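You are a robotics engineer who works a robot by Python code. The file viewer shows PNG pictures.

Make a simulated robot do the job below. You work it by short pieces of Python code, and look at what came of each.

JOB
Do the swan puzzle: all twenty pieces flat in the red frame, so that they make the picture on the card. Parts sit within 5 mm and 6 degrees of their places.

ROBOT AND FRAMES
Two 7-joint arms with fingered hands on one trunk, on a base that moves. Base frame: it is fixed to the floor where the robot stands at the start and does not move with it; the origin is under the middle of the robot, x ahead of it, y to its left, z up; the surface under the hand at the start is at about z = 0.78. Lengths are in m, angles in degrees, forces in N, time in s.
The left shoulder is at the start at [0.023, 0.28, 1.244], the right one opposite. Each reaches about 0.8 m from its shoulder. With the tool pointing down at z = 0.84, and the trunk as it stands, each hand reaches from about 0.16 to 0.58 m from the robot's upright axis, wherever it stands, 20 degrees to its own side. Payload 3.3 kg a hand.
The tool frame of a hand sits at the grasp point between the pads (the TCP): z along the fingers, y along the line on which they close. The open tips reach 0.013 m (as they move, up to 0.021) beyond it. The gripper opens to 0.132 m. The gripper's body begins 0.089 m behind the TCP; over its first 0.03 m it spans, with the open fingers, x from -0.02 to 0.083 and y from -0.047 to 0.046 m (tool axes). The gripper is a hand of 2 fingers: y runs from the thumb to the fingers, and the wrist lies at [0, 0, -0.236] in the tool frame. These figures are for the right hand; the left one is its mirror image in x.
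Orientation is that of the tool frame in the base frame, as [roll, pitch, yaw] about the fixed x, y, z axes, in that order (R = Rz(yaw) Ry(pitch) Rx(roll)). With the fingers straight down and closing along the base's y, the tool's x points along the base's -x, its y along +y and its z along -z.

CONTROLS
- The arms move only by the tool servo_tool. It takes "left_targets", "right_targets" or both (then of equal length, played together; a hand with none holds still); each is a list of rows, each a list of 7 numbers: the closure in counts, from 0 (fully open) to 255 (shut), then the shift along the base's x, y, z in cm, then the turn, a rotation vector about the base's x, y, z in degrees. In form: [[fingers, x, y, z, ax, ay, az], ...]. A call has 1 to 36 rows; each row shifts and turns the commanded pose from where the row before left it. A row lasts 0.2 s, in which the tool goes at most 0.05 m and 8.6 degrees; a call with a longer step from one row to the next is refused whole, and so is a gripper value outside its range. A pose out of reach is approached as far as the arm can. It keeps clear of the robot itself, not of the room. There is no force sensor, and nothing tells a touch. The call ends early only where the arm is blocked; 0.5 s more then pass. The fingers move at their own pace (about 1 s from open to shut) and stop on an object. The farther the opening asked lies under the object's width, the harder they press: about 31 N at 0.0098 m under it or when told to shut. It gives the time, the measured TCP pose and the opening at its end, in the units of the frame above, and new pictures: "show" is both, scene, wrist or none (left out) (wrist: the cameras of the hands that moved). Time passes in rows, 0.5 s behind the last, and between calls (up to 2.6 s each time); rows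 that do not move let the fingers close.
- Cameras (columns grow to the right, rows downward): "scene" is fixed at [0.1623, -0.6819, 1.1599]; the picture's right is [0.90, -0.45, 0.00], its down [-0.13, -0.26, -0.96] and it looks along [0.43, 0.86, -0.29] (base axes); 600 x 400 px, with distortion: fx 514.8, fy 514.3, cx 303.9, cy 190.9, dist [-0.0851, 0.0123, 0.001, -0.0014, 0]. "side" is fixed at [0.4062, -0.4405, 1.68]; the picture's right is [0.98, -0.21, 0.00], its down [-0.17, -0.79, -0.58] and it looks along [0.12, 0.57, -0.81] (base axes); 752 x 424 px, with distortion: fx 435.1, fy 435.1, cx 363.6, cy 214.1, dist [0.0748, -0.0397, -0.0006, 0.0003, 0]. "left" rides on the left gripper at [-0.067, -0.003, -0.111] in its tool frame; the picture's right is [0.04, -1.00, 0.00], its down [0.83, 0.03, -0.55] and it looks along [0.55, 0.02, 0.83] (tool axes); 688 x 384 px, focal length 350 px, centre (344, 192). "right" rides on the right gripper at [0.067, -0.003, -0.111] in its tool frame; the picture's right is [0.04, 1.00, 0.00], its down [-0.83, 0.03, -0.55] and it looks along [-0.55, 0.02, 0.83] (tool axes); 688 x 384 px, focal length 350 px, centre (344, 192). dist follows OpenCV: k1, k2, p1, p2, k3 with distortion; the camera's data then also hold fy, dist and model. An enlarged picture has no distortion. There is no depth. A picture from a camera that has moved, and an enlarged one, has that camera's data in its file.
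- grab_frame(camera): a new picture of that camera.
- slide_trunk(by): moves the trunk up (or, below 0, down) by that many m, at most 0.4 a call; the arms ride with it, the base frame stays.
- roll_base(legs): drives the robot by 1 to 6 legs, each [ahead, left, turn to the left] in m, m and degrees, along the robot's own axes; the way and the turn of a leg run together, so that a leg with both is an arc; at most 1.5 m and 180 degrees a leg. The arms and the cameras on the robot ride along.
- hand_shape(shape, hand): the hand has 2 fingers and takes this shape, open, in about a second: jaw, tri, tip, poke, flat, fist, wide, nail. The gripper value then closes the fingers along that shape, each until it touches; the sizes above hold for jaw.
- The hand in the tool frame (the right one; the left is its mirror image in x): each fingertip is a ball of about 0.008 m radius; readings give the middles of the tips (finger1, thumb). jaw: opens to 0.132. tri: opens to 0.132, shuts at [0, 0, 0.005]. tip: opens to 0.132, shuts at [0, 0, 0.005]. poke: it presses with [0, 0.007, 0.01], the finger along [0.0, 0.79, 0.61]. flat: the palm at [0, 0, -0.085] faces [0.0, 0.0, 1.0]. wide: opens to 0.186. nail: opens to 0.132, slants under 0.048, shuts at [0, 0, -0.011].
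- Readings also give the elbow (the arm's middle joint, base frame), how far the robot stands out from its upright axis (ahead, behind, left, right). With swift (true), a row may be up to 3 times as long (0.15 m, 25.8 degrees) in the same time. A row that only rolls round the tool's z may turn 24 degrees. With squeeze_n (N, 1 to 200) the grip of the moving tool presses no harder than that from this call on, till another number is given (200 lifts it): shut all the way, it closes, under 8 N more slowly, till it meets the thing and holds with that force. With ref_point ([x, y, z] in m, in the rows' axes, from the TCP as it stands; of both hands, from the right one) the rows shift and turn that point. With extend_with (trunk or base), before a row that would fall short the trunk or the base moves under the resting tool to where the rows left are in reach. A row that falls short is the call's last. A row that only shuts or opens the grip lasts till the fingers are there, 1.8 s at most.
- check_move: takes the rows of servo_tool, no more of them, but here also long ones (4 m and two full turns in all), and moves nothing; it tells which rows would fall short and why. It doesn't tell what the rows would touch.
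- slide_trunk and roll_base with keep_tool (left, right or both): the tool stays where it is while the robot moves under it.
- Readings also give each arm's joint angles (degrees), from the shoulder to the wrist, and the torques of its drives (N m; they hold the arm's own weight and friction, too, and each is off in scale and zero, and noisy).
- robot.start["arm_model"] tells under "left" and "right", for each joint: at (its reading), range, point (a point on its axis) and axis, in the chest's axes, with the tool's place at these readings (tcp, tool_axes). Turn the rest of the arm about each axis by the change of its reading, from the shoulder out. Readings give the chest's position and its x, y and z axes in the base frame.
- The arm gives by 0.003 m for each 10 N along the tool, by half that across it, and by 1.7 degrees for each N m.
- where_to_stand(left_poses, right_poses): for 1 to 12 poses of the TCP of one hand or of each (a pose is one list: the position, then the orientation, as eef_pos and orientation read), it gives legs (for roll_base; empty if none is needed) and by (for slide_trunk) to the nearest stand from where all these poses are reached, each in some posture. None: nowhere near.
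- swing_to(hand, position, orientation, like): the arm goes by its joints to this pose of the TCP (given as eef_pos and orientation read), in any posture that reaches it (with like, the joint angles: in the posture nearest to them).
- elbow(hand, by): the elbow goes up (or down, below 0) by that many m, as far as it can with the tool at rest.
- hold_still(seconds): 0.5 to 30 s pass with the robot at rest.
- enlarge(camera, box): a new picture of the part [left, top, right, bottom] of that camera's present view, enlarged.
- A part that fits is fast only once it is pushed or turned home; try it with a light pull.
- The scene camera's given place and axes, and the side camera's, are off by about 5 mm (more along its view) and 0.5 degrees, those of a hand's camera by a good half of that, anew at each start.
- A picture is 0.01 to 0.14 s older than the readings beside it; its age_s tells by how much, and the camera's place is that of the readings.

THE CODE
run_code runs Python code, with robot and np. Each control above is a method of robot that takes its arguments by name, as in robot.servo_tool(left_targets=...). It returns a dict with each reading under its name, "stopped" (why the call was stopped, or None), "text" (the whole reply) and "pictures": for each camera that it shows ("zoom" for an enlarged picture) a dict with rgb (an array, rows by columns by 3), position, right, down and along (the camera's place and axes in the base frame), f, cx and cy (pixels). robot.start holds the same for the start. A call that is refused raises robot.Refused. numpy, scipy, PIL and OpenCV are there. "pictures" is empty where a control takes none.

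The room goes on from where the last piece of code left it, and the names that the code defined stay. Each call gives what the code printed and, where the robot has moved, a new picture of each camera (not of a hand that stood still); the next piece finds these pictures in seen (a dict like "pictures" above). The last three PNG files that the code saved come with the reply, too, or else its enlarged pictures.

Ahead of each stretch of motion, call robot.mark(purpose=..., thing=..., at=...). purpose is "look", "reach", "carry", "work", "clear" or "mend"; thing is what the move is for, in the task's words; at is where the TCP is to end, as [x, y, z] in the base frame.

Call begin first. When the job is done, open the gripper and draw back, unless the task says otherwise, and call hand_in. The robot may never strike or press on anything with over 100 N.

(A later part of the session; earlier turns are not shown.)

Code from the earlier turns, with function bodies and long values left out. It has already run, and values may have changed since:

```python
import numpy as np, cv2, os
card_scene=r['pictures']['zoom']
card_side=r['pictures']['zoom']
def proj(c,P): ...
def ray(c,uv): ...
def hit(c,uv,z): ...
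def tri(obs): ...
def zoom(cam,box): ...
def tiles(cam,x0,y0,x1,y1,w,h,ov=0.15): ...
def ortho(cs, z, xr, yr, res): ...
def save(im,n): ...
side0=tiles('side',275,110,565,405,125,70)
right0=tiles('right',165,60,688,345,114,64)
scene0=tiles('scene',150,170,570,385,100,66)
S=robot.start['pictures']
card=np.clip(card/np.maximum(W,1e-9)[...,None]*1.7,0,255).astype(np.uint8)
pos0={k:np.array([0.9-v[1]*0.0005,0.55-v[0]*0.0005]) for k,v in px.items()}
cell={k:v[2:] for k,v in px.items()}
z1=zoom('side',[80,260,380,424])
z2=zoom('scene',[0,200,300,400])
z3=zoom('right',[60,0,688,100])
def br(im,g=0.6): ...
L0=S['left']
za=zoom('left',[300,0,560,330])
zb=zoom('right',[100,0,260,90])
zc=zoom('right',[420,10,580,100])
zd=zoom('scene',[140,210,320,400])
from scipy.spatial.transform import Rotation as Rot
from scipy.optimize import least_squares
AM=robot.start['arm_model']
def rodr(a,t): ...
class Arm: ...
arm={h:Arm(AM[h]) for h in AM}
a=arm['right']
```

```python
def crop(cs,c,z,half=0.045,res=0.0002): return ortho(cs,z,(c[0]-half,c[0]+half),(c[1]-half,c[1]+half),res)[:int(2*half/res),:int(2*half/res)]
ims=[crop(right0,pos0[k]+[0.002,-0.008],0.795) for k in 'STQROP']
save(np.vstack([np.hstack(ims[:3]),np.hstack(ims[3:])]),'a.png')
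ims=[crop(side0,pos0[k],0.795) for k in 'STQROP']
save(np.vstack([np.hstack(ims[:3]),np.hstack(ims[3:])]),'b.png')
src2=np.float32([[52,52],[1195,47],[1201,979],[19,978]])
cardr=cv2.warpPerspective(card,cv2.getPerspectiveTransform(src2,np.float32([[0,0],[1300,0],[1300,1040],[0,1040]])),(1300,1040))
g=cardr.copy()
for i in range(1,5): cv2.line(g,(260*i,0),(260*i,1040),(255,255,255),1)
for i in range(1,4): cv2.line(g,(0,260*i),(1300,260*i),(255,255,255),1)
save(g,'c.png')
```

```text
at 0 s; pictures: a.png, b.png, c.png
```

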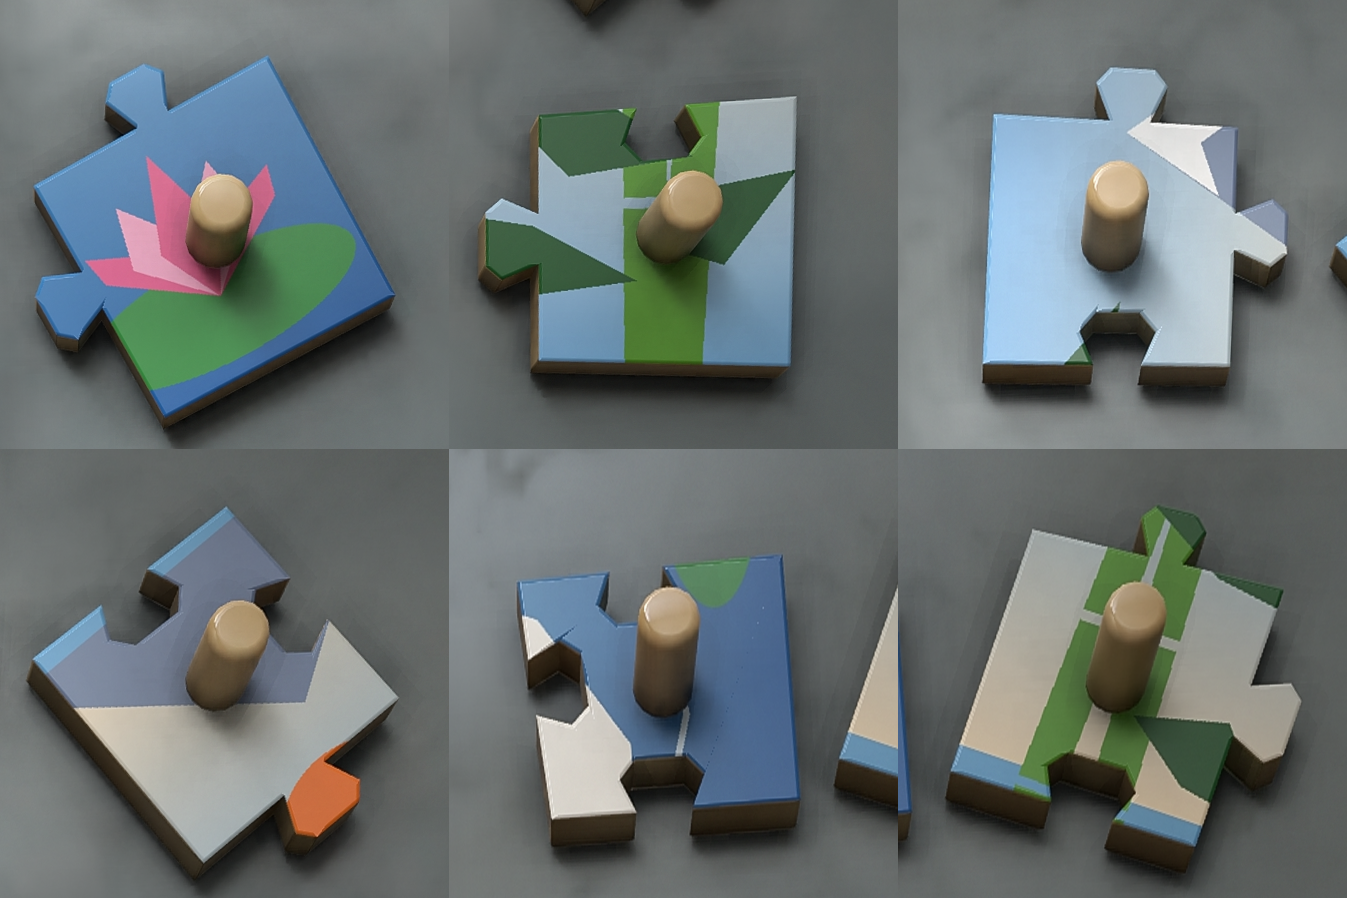

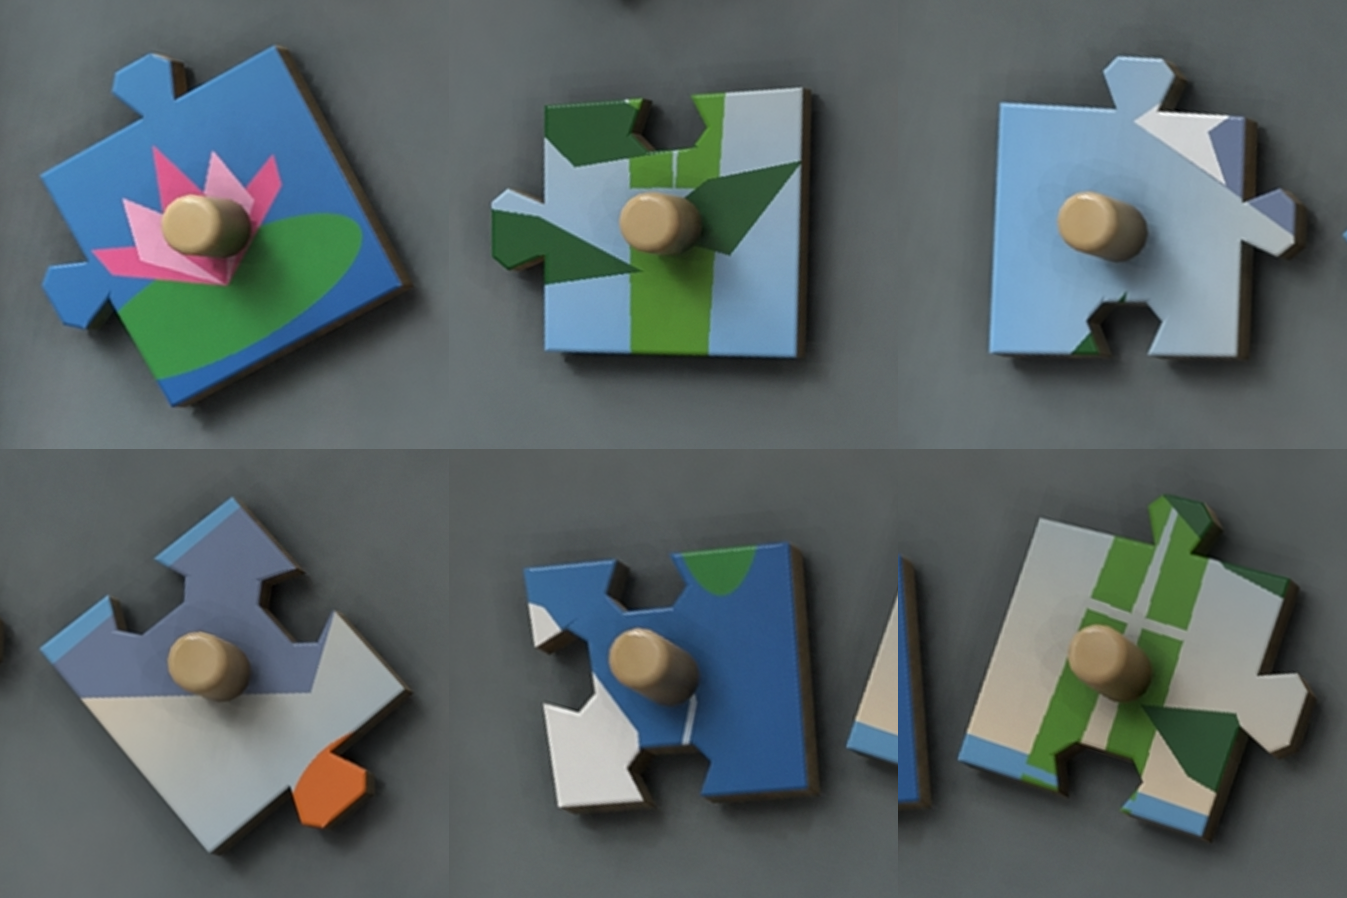

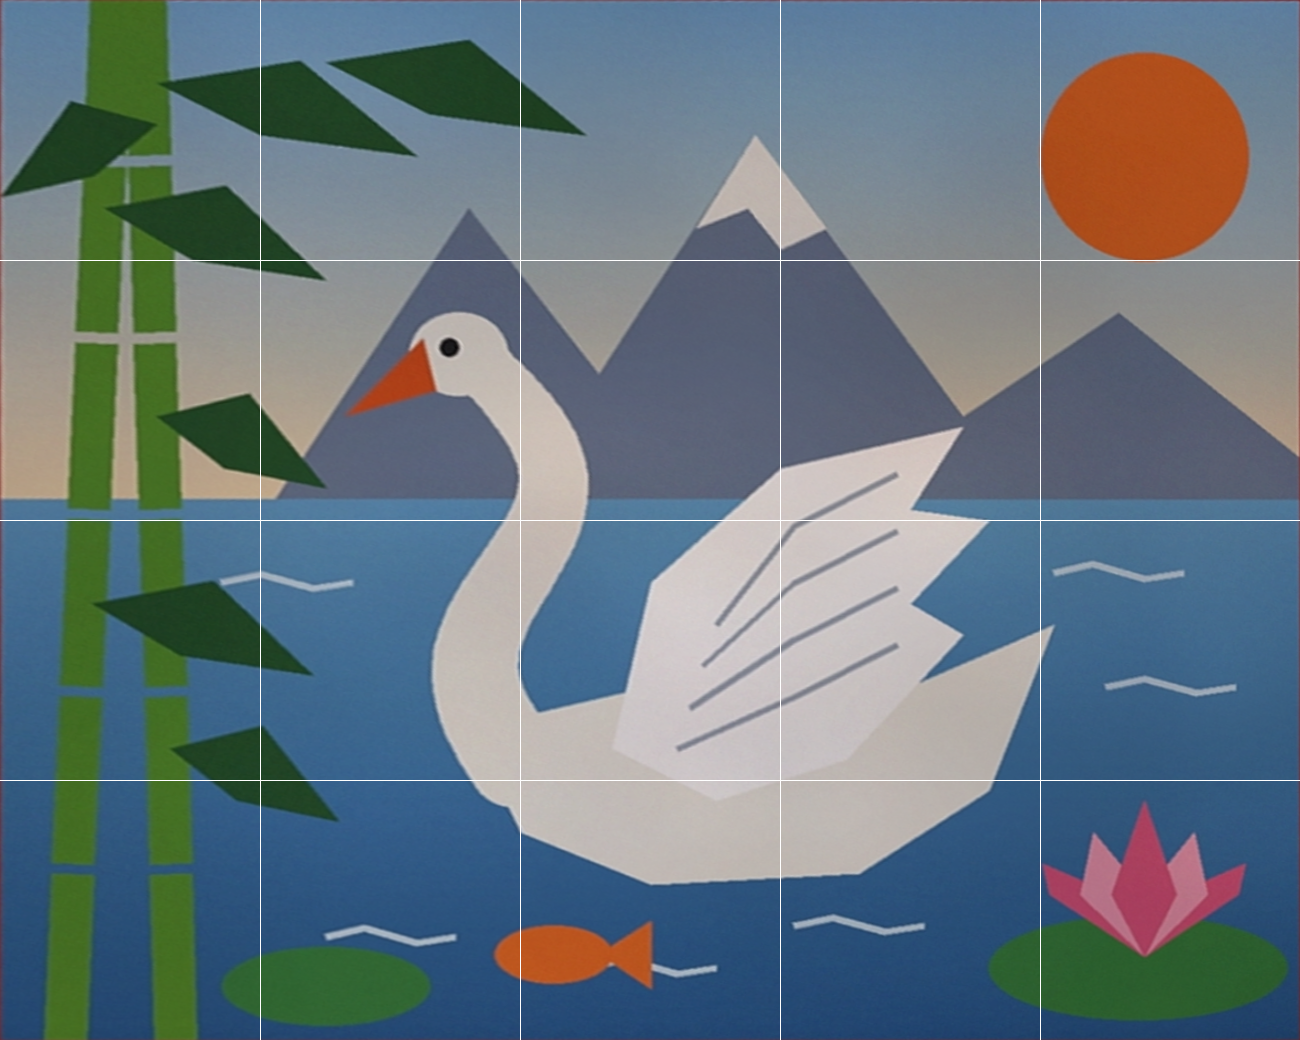

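```python
import time
def mosaic(cs):
    f=max(c['f'] for c in cs)
    x0=min((0-c['cx'])/c['f'] for c in cs);x1=max((c['rgb'].shape[1]-c['cx'])/c['f'] for c in cs)
    y0=min((0-c['cy'])/c['f'] for c in cs);y1=max((c['rgb'].shape[0]-c['cy'])/c['f'] for c in cs)
    Wd,Hd=int((x1-x0)*f),int((y1-y0)*f);cx,cy=-x0*f,-y0*f
    acc=np.zeros((Hd,Wd,3),np.float32);W=np.zeros((Hd,Wd),np.float32)
    for c in cs:
        h,w=c['rgb'].shape[:2];s=f/c['f']
        M=np.array([[s,0,cx-s*(c['cx']-0.5)],[0,s,cy-s*(c['cy']-0.5)]])
        wt=np.minimum(np.minimum(np.arange(w),w-1-np.arange(w))[None,:],np.minimum(np.arange(h),h-1-np.arange(h))[:,None]).astype(np.float32)
        wt=np.clip(wt-1,0,None)**2
        wt=cv2.warpAffine(wt,M,(Wd,Hd));acc+=cv2.warpAffine(c['rgb'].astype(np.float32),M,(Wd,Hd),flags=cv2.INTER_CUBIC)*wt[...,None];W+=wt
    o={k:np.array(cs[0][k],float) for k in('position','right','down','along')}
    Rm=np.stack([o['right'],o['down'],o['along']],1);U,_,Vt=np.linalg.svd(Rm);Rm=U@Vt
    o['right'],o['down'],o['along']=Rm.T
    o.update(f=f,cx=cx,cy=cy,rgb=np.clip(acc/np.maximum(W,1e-6)[...,None],0,255).astype(np.uint8));return o
t=time.time()
V0={'side':mosaic(side0),'right':mosaic(right0),'scene':mosaic(scene0)};print(time.time()-t)
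corn={'A':[(363,360),(258,334),(277,239),(381,264)],'B':[(498,290),(454,198),(541,154),(594,245)],'C':[(692,256),(719,152),(817,177),(787,281)],
'D':[(971,265),(927,171),(1013,124),(1064,216)],'E':[(1455,233),(1353,230),(1358,125),(1457,127)],'F':[(680,329),(781,327),(788,432),(675,436)],
'G':[(860,428),(854,328),(955,326),(959,423)],'H':[(1020,402),(1090,314),(1168,390),(1093,470)],'I':[(1479,308),(1486,410),(1386,417),(1379,315)],
'J':[(442,431),(498,525),(408,571),(352,492)],'K':[(203,727),(134,646),(217,586),(290,657)],'L':[(317,827),(328,725),(438,726),(423,827)],
'M':[(128,865),(216,824),(259,916),(168,960)],'N':[(461,991),(353,1001),(338,899),(450,886)],'O':[(1214,611),(1200,516),(1306,507),(1313,604)],
'P':[(1363,491),(1461,516),(1426,617),(1330,587)],'Q':[(1212,789),(1217,689),(1314,695),(1311,790)],'R':[(1498,758),(1421,823),(1354,743),(1430,682)],
'S':[(1187,891),(1280,839),(1330,934),(1238,982)],'T':[(1499,971),(1399,968),(1399,870),(1502,864)]}
# tab centres seen in the top view (for the start values)
KEYS=sorted(corn); grid={cell[k]:k for k in KEYS}
# +1: the left / upper piece carries the tab
vs=np.array([[1,1,1,1],[1,1,-1,1],[-1,1,-1,-1],[-1,1,1,-1]])
hs=np.array([[-1,1,1,1,-1],[-1,1,1,1,-1],[1,-1,1,1,-1]])
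# puzzle axes: X up in the picture, Y to the left (like the base frame); mm
def nodes_of(pitch,jit):
    N=np.zeros((5,6,2));i=0
    for r in range(5):
        for c in range(6):
            N[r,c]=[(2-r)*pitch,(2.5-c)*pitch]
            if 0<r<4: N[r,c,0]+=jit[i];i+=1
            if 0<c<5: N[r,c,1]+=jit[i];i+=1
    return N
def R2(t): return np.array([[np.cos(t),-np.sin(t)],[np.sin(t),np.cos(t)]])
def offset(poly,d):
    # poly clockwise seen from above; d per edge, inward
    e=np.roll(poly,-1,0)-poly;e/=np.linalg.norm(e,axis=1)[:,None];n=np.stack([e[:,1],-e[:,0]],1)
    n0=np.roll(n,1,0);d0=np.roll(d,1);det=n0[:,0]*n[:,1]-n0[:,1]*n[:,0]
    return poly+np.stack([(d0*n[:,1]-d*n0[:,1])/det,(n0[:,0]*d-n[:,0]*d0)/det],1)
def outline(k,G):
    r,c=cell[k];N=G['N'];cs=[N[r,c],N[r,c+1],N[r+1,c+1],N[r+1,c]]
    info=[(20-4+ (r-1)*5+c,-hs[r-1,c],1) if r>0 else None,(r*4+c,vs[r,c],1) if c<4 else None,(16+r*5+c,hs[r,c],-1) if r<3 else None,(r*4+c-1,-vs[r,c-1],-1) if c>0 else None]
    P=[];D=[]
    for i in range(4):
        a,b=cs[i],cs[(i+1)%4];P.append(a);D.append(G['g'][0] if info[i] else G['g'][3])
        if info[i]:
            j,s,dr=info[i];e=(b-a)/np.linalg.norm(b-a);n=np.array([-e[1],e[0]])*s
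            m=(a+b)/2+e*dr*G['off'][j];wn,wh,dh,wt,dt=np.array(G['shape'])*G['sc'][j]
            for u,v in[(-wn,0),(-wh,dh),(-wt,dt),(wt,dt),(wh,dh),(wn,0)]:P.append(m+u*e+v*n)
            D+= [G['g'][1] if s>0 else G['g'][2]]*5+[G['g'][0]]
    return offset(np.array(P),np.array(D))-G['ctr'][k]
def ctr_of(pitch): return {k:np.array([(1.5-cell[k][0])*pitch,(2-cell[k][1])*pitch]) for k in KEYS}
cw={k:np.array([[900-v*0.5,550-u*0.5] for u,v in corn[k]]) for k in KEYS}
def f0(x):
    N=nodes_of(x[0],x[1:39]);C=ctr_of(x[0]);o=[]
    for i,k in enumerate(KEYS):
        r,c=cell[k];p=offset(np.array([N[r,c],N[r,c+1],N[r+1,c+1],N[r+1,c]]),np.full(4,0.5))-C[k]
        o.append((p@R2(x[41+3*i]).T+x[39+3*i:41+3*i]-cw[k]).ravel())
    return np.r_[np.concatenate(o),x[1:39]*0.02]
x=np.r_[52,np.zeros(38)]
for k in KEYS:
    u=cw[k][0]+cw[k][1]-cw[k][2]-cw[k][3];x=np.r_[x,cw[k].mean(0),np.arctan2(u[1],u[0])]
s=least_squares(f0,x);x=s.x;print(x[0],np.abs(s.fun).max(),s.fun.std(),x[1:39].round(1))
G=dict(N=nodes_of(x[0],x[1:39]),ctr=ctr_of(x[0]),off=np.zeros(31),sc=np.ones(31),shape=[4.6,7.5,7,4.6,10.8],g=[0.5,0.5,0.5,0.5]);pitch0=x[0];jit0=x[1:39]
pose={k:x[39+3*i:42+3*i].copy() for i,k in enumerate(KEYS)}
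def w3(p2,ps,z): 
    q=p2@R2(ps[2]).T+ps[:2];return np.c_[q,np.full(len(q),z)]/1000
def draw(im,c,P,col=(255,0,0),closed=True):
    cv2.polylines(im,[np.round(proj(c,P)*16).astype(np.int32)],closed,col,1,cv2.LINE_AA,4)
im=V0['side']['rgb'].copy()
for k in KEYS: draw(im,V0['side'],w3(outline(k,G),pose[k],795))
save(im,'a.png')
```

```text
26.16605281829834
52.50249551133264 0.8862820092922448 0.26288793558999135 [ 2.  -0.3  1.3 -0.6 -1.8  2.7  0.1  2.6 -1.9  2.4  1.8  1.2 -0.8  1.1
 -0.7 -0.4  1.2  3.   2.   1.6  2.2  1.6 -1.9  0.1 -2.  -1.6  1.9  1.8
 -2.5 -2.  -2.   1.4  1.6  2.5  2.7 -0.8 -2.   0.6]
at 0 s; pictures: a.png
```

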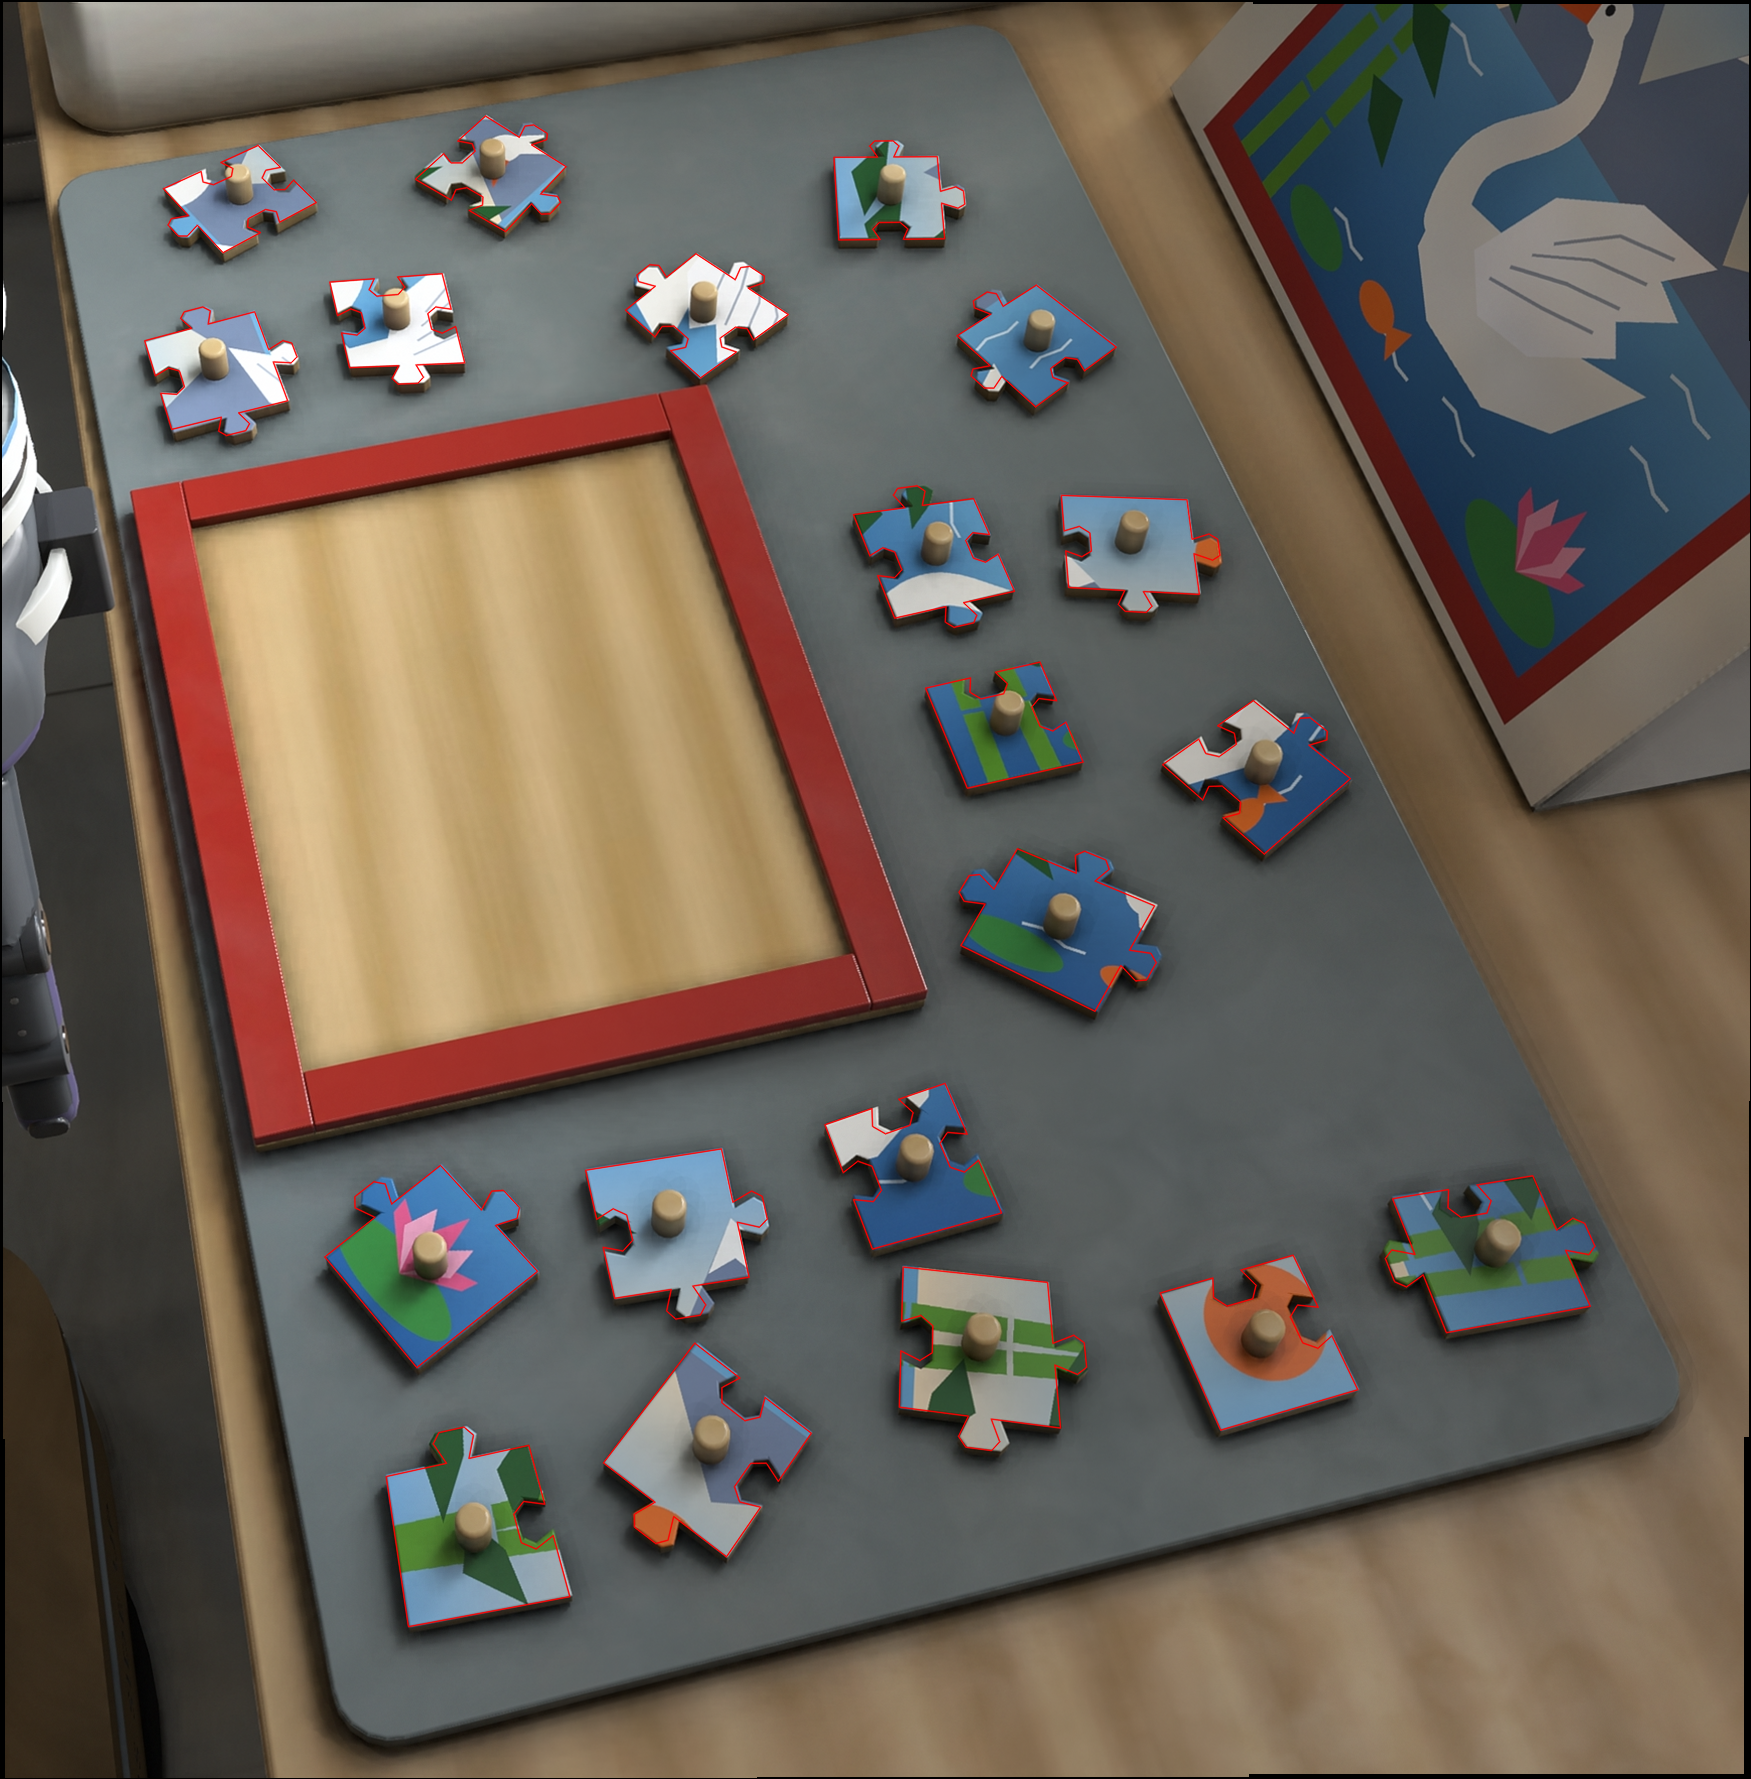

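```python
from scipy.ndimage import gaussian_filter1d
def samples(poly,step=1.0,mar=0.8):
    I=[];T=[]
    for i in range(len(poly)):
        L=np.linalg.norm(poly[(i+1)%len(poly)]-poly[i]);n=max(int((L-2*mar)/step)+1,2)
        I+=[i]*n;T+=list(np.linspace(mar/L,1-mar/L,n))
    return np.array(I),np.array(T)
def pts_on(poly,I,T):
    a=poly[I];b=poly[(I+1)%len(poly)];e=b-a;p=a+T[:,None]*e;e=e/np.linalg.norm(e,axis=1)[:,None]
    return p,np.stack([-e[:,1],e[:,0]],1)   # outward normal for clockwise
def grad_prof(c,P,Nw,win,sig=0.2,ds=0.1):
    s=np.arange(-win-0.5,win+0.5001,ds)
    Q=P[:,None,:]+Nw[:,None,:]*s[None,:,None]/1000
    uv=proj(c,Q).astype(np.float32);h,w=c['rgb'].shape[:2]
    ok=((uv[...,0]>3)&(uv[...,0]<w-4)&(uv[...,1]>3)&(uv[...,1]<h-4)).all(1)
    v=cv2.remap(c['rgb'],uv[...,0],uv[...,1],cv2.INTER_LINEAR).astype(np.float32)
    g=np.linalg.norm(gaussian_filter1d(v,sig/ds,axis=1,order=1),axis=-1)/ds
    m=int(round(0.5/ds));return s[m:-m],g[:,m:-m]*ok[:,None],v
def find_edges(c,P,Nw,win,sig=0.2,thr=25):
    s,g,v=grad_prof(c,P,Nw,win,sig)
    gw=g*np.exp(-0.5*(s/(win*0.9))**2)
    pk=np.zeros_like(g,bool);pk[:,1:-1]=(g[:,1:-1]>=g[:,:-2])&(g[:,1:-1]>g[:,2:])
    j=np.argmax(gw*pk,1);i=np.arange(len(P));ok=pk[i,j]&(g[i,j]>thr);j=np.clip(j,1,len(s)-2)
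    a,b,d=g[i,j-1],g[i,j],g[i,j+1];so=s[j]+0.5*(a-d)/np.minimum(a-2*b+d,-1e-6)*(s[1]-s[0])*ok
    return proj(c,P+Nw*so[:,None]/1000),ok,so,b
def n3(n2,th): q=n2@R2(th).T;return np.c_[q,np.zeros(len(q))]
def knob_hidden(c,P,ctr3,r=7.2,h=20.5):
    # ray from P to the camera passes the knob?
    d=c['position']-P;d/=np.linalg.norm(d,axis=1)[:,None];hid=np.zeros(len(P),bool)
    for z in np.linspace(0,h,8):
        q=P+d*(z/1000/d[:,2:3]);hid|=np.linalg.norm(q[:,:2]-ctr3[:2],axis=1)<r/1000
    return hid
def score(c,k,G,ps,z):
    poly=outline(k,G);I,T=samples(poly);p,n=pts_on(poly,I,T)
    s,g,v=grad_prof(c,w3(p,ps,z),n3(n,ps[2]),0.4,sig=0.3);return np.minimum(g.max(1),120).sum()
for j in range(31):
    ks=[grid[(j//4,j%4)],grid[(j//4,j%4+1)]] if j<16 else [grid[((j-16)//5,(j-16)%5)],grid[((j-16)//5+1,(j-16)%5)]]
    best=[]
    for o in np.arange(-4,4.01,0.5):
        G['off'][j]=o;best.append((sum(score(V0['side'],k,G,pose[k],795) for k in ks),o))
    G['off'][j]=max(best)[1]
print(G['off'])
def packG(G,pitch,jit): return np.r_[pitch,jit,G['off'],G['sc'],G['shape'],G['g']]
def unpackG(x): return dict(N=nodes_of(x[0],x[1:39]),ctr=ctr_of(x[0]),off=x[39:70],sc=x[70:101],shape=x[101:106],g=x[106:110])
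xG=packG(G,pitch0,jit0)
def gn(fun,x,prior,x0,iters=2,eps=1e-4,sig=0.15):
    for _ in range(iters):
        r=fun(x);J=np.stack([(fun(x+eps*np.eye(len(x))[i])-r)/eps for i in range(len(x))],1)
        dx=np.zeros(len(x))
        for _2 in range(5):
            w=1/(1+((r+J@dx)/(2*sig))**2)/sig**2
            dx=-np.linalg.solve((J*w[:,None]).T@J+np.diag(1/prior**2),(J*w[:,None]).T@r+(x-x0)/prior**2)
        x=x+dx
    return x,fun(x)
c=V0['side'];t=time.time()
for win in (1.2,0.8,0.6):
    G=unpackG(xG);meas={}
    for k in KEYS:
        poly=outline(k,G);I,T=samples(poly);p,n=pts_on(poly,I,T);P=w3(p,pose[k],795)
        uv,ok,so,b=find_edges(c,P,n3(n,pose[k][2]),win,0.25);ok&=~knob_hidden(c,P,pose[k][:2]/1000)
        meas[k]=(I[ok],T[ok],hit(c,uv[ok],0.795)[:,:2]*1000)
    def fun(x):
        G=unpackG(x);o=[]
        for i,k in enumerate(KEYS):
            I,T,m=meas[k];p,n=pts_on(outline(k,G),I,T);ps=x[110+3*i:113+3*i]
            o.append((((m-ps[:2])@R2(ps[2])-p)*n).sum(1))
        return np.concatenate(o)
    x=np.r_[xG,np.concatenate([pose[k] for k in KEYS])]
    pr=np.r_[1,np.full(38,1.),np.full(31,1.),np.full(31,0.1),np.full(5,1.),0.3,0.3,0.3,0.001,np.tile([1,1,0.03],20)]
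    x,r=gn(fun,x,pr,x.copy(),1);xG=x[:110];pose={k:x[110+3*i:113+3*i] for i,k in enumerate(KEYS)}
    print(win,len(r),np.median(np.abs(r)),r.std(),xG[0],xG[101:],time.time()-t)
G=unpackG(xG);print(G['sc'].round(2),G['off'].round(1))
```

```text
[ 1.   2.   2.5  3.  -3.5 -2.   2.   1.  -3.5 -2.   3.   2.5 -1.5 -1.
 -2.  -3.   1.5  0.   3.   1.5 -2.   3.   0.5  1.5 -1.5  1.  -0.5  1.
  2.5  2.   1. ]
1.2 4848 0.06339567594210291 0.24479815956635498 52.53937876556261 [ 4.68544028  7.68860076  7.01111419  4.65796984 10.57684629  0.40026488
  0.40020013  0.41027381  0.50004385] 1.7423067092895508
0.8 4860 0.05826721330850049 0.1641373416947685 52.51381423913056 [ 5.61986128  8.69225002  7.11900719  5.01586393 11.42900145  0.38477488
  1.30375108 -0.53729278  0.50007957] 3.1822524070739746
0.6 4776 0.054933640677824 0.13193607229670629 52.50136662639386 [ 6.46021247  9.57672604  7.20157655  5.333648   12.18030678  0.37667839
  2.13260413 -1.38264367  0.50010818] 4.77285099029541
[1.02 0.99 1.01 1.07 1.01 1.01 1.01 1.03 1.02 1.03 1.01 1.01 1.01 1.01
 1.04 1.01 1.01 1.01 0.99 1.03 1.01 1.01 1.   1.01 1.   1.   1.02 1.03
 1.02 1.05 0.99] [ 0.8  2.   2.9  3.3 -2.5 -1.9  1.7  1.2 -3.6 -1.3  3.9  2.8 -0.5 -0.5
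 -2.4 -2.7  1.7 -1.3  3.   2.1 -1.8  3.3  0.2  1.4 -1.8  0.5 -0.4  0.7
  2.6  2.6  0.3]
at 0 s; pictures: none, as the robot has not moved
```

```python
xG[101:106]=[4.68,7.69,7.0,4.66,10.57];xG[106:110]=0.38;xG[70:101]=1;G=unpackG(xG)
def adj(c,d):
    o=dict(c);R=Rot.from_rotvec(d[3:6]).as_matrix()
    o['position']=c['position']+np.array(d[:3])/1000
    for k in('right','down','along'):o[k]=R@c[k]
    return o
def shift_search(c,poly,ps,z,rng=12,step=0.5,angs=(0,)):
    res=0.25;half=42+rng
    ax=np.arange(-half,half,res);X,Y=np.meshgrid(ax,ax,indexing='ij')
    P=np.stack([X+ps[0],Y+ps[1],np.full_like(X,z)],-1)/1000
    uv=proj(c,P).astype(np.float32);im=cv2.GaussianBlur(cv2.remap(c['rgb'],uv[...,0],uv[...,1],cv2.INTER_LINEAR).astype(np.float32),(0,0),1.5)
    gx=np.gradient(im,axis=0)/res;gy=np.gradient(im,axis=1)/res
    I,T=samples(poly,1.5);p0,n0=pts_on(poly,I,T);sh=np.arange(-rng,rng+.01,step);best=(-1,)
    for a in angs:
        p=p0@R2(ps[2]+a).T;n=n0@R2(ps[2]+a).T
        ii=np.round((p[:,0][:,None,None]+sh[None,:,None]+half)/res).astype(int).clip(0,len(ax)-1);jj=np.round((p[:,1][:,None,None]+sh[None,None,:]+half)/res).astype(int).clip(0,len(ax)-1)
        g=np.linalg.norm(gx[ii,jj]*n[:,0,None,None,None]+gy[ii,jj]*n[:,1,None,None,None],axis=-1)
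        sc=np.minimum(g,90).mean(0);i,j=np.unravel_index(sc.argmax(),sc.shape)
        if sc[i,j]>best[0]:best=(sc[i,j],np.array([ps[0]+sh[i],ps[1]+sh[j],ps[2]+a]))
    return best
obs=[]
vis={'side':KEYS,'right':'CDEFGHIOPQRSTL','scene':KEYS}
for nm in V0:
    for k in vis[nm]:
        sc,ps=(99,pose[k]) if nm=='side' else shift_search(V0[nm],outline(k,G),pose[k],795,rng=24 if nm=='scene' else 12,step=1 if nm=='scene' else .5)
        if nm!='side':print(nm,k,round(sc),(ps-pose[k])[:2])
        obs.append((nm,k,proj(V0[nm],np.r_[ps[:2],795]/1000)))
```

```text
right C 84 [-1.5 -7. ]
right D 60 [-1. -6.]
right E 56 [-0.5 -6. ]
right F 77 [-1.  -6.5]
right G 55 [-1. -6.]
right H 68 [-0.5 -6. ]
right I 75 [ 0. -6.]
right O 61 [-0.5 -6. ]
right P 68 [ 0.  -6.5]
right Q 82 [ 0. -6.]
right R 76 [ 0.  -6.5]
right S 73 [ 0.  -6.5]
right T 70 [ 0.  -6.5]
right L 75 [-1.  -6.5]
scene A 52 [-9. -7.]
scene B 48 [-9. -6.]
scene C 64 [-9. -5.]
scene D 47 [-8. -3.]
scene E 40 [-7. -1.]
scene F 53 [-8. -4.]
scene G 32 [-7. -3.]
scene H 41 [-7. -2.]
scene I 62 [-6.  0.]
scene J 70 [-7. -6.]
scene K 57 [-7. -6.]
scene L 71 [-6. -5.]
scene M 62 [-6. -5.]
scene N 69 [-5. -4.]
scene O 52 [-5. -1.]
scene P 59 [-5.  0.]
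scene Q 74 [-4.  0.]
scene R 58 [-4.  0.]
scene S 65 [-3.  0.]
scene T 65 [-3.  1.]
at 0 s; pictures: none, as the robot has not moved
```

```python
names=['side','right','scene'];cpri={'side':[5,5,5]+[np.radians(.5)]*3,'scene':[5,5,5]+[np.radians(.5)]*3,'right':[3,3,3]+[np.radians(.3)]*3}
def fun(x):
    cs={n:adj(V0[n],x[6*i:6*i+6]) for i,n in enumerate(names)};z=x[18];o=[]
    for nm,k,uv in obs:
        i=KEYS.index(k);o.append(hit(cs[nm],uv,z/1000)[:2]*1000-x[19+2*i:21+2*i])
    return np.concatenate(o)
x0=np.r_[np.zeros(18),795,np.concatenate([pose[k][:2] for k in KEYS])]
x,r=gn(fun,x0.copy(),np.r_[np.concatenate([cpri[n] for n in names]),20,np.full(40,50.)],x0,3,sig=0.4)
print(x[:19].round(4),r.std())
camd={n:x[6*i:6*i+6] for i,n in enumerate(names)};ZP=x[18]
for i,k in enumerate(KEYS):pose[k][:2]=x[19+2*i:21+2*i]
def rect(hx,hy): return np.array([[hx,hy],[hx,-hy],[-hx,-hy],[-hx,hy]],float)
# frame start value from the side view corners
cs={n:adj(V0[n],camd[n]) for n in names}
fc=hit(cs['side'],np.array([[710,385],[927,990],[254,1140],[132,492]],float),(ZP+5)/1000)[:,:2]*1000
print(fc,fc.mean(0),[np.linalg.norm(fc[i]-fc[i-1]) for i in range(4)])
fi=hit(cs['side'],np.array([[668,431],[854,954],[305,1074],[188,518]],float),(ZP+5)/1000)[:,:2]*1000
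print(fi,fi.mean(0),[np.linalg.norm(fi[i]-fi[i-1]) for i in range(4)])
for n in names:
    save(ortho([cs[n]],(ZP+5)/1000,(0.37,0.65),(-0.04,0.31),0.00025),n+'_f.png')
```

```text
[-2.822000e-01 -8.745000e-01 -2.228400e+00 -3.000000e-04  0.000000e+00
  7.000000e-04 -7.050000e-02  1.370400e+00  2.748000e-01  1.700000e-03
 -2.800000e-03  1.000000e-04  9.664000e-01 -1.867500e+00  1.180000e+00
  1.600000e-03 -4.100000e-03 -1.900000e-03  7.995601e+02] 0.14027793153984122
[[636.64709772 284.24637703]
 [642.99600947 -18.97280943]
 [390.45045978 -26.80581997]
 [383.3422204  277.06493402]] [513.35894684 128.88317041] [np.float64(253.40665737128322), np.float64(303.2856470717468), np.float64(252.66699571087116), np.float64(303.9538816890933)]
[[612.6220167  262.70806035]
 [620.71245997   1.16567921]
 [412.33370809  -4.98881265]
 [404.6312661  258.30847518]] [512.57486272 129.29835052] [np.float64(208.03727715741178), np.float64(261.66748442356356), np.float64(208.46961890695238), np.float64(263.4099265297537)]
at 0 s; pictures: side_f.png, right_f.png, scene_f.png
```

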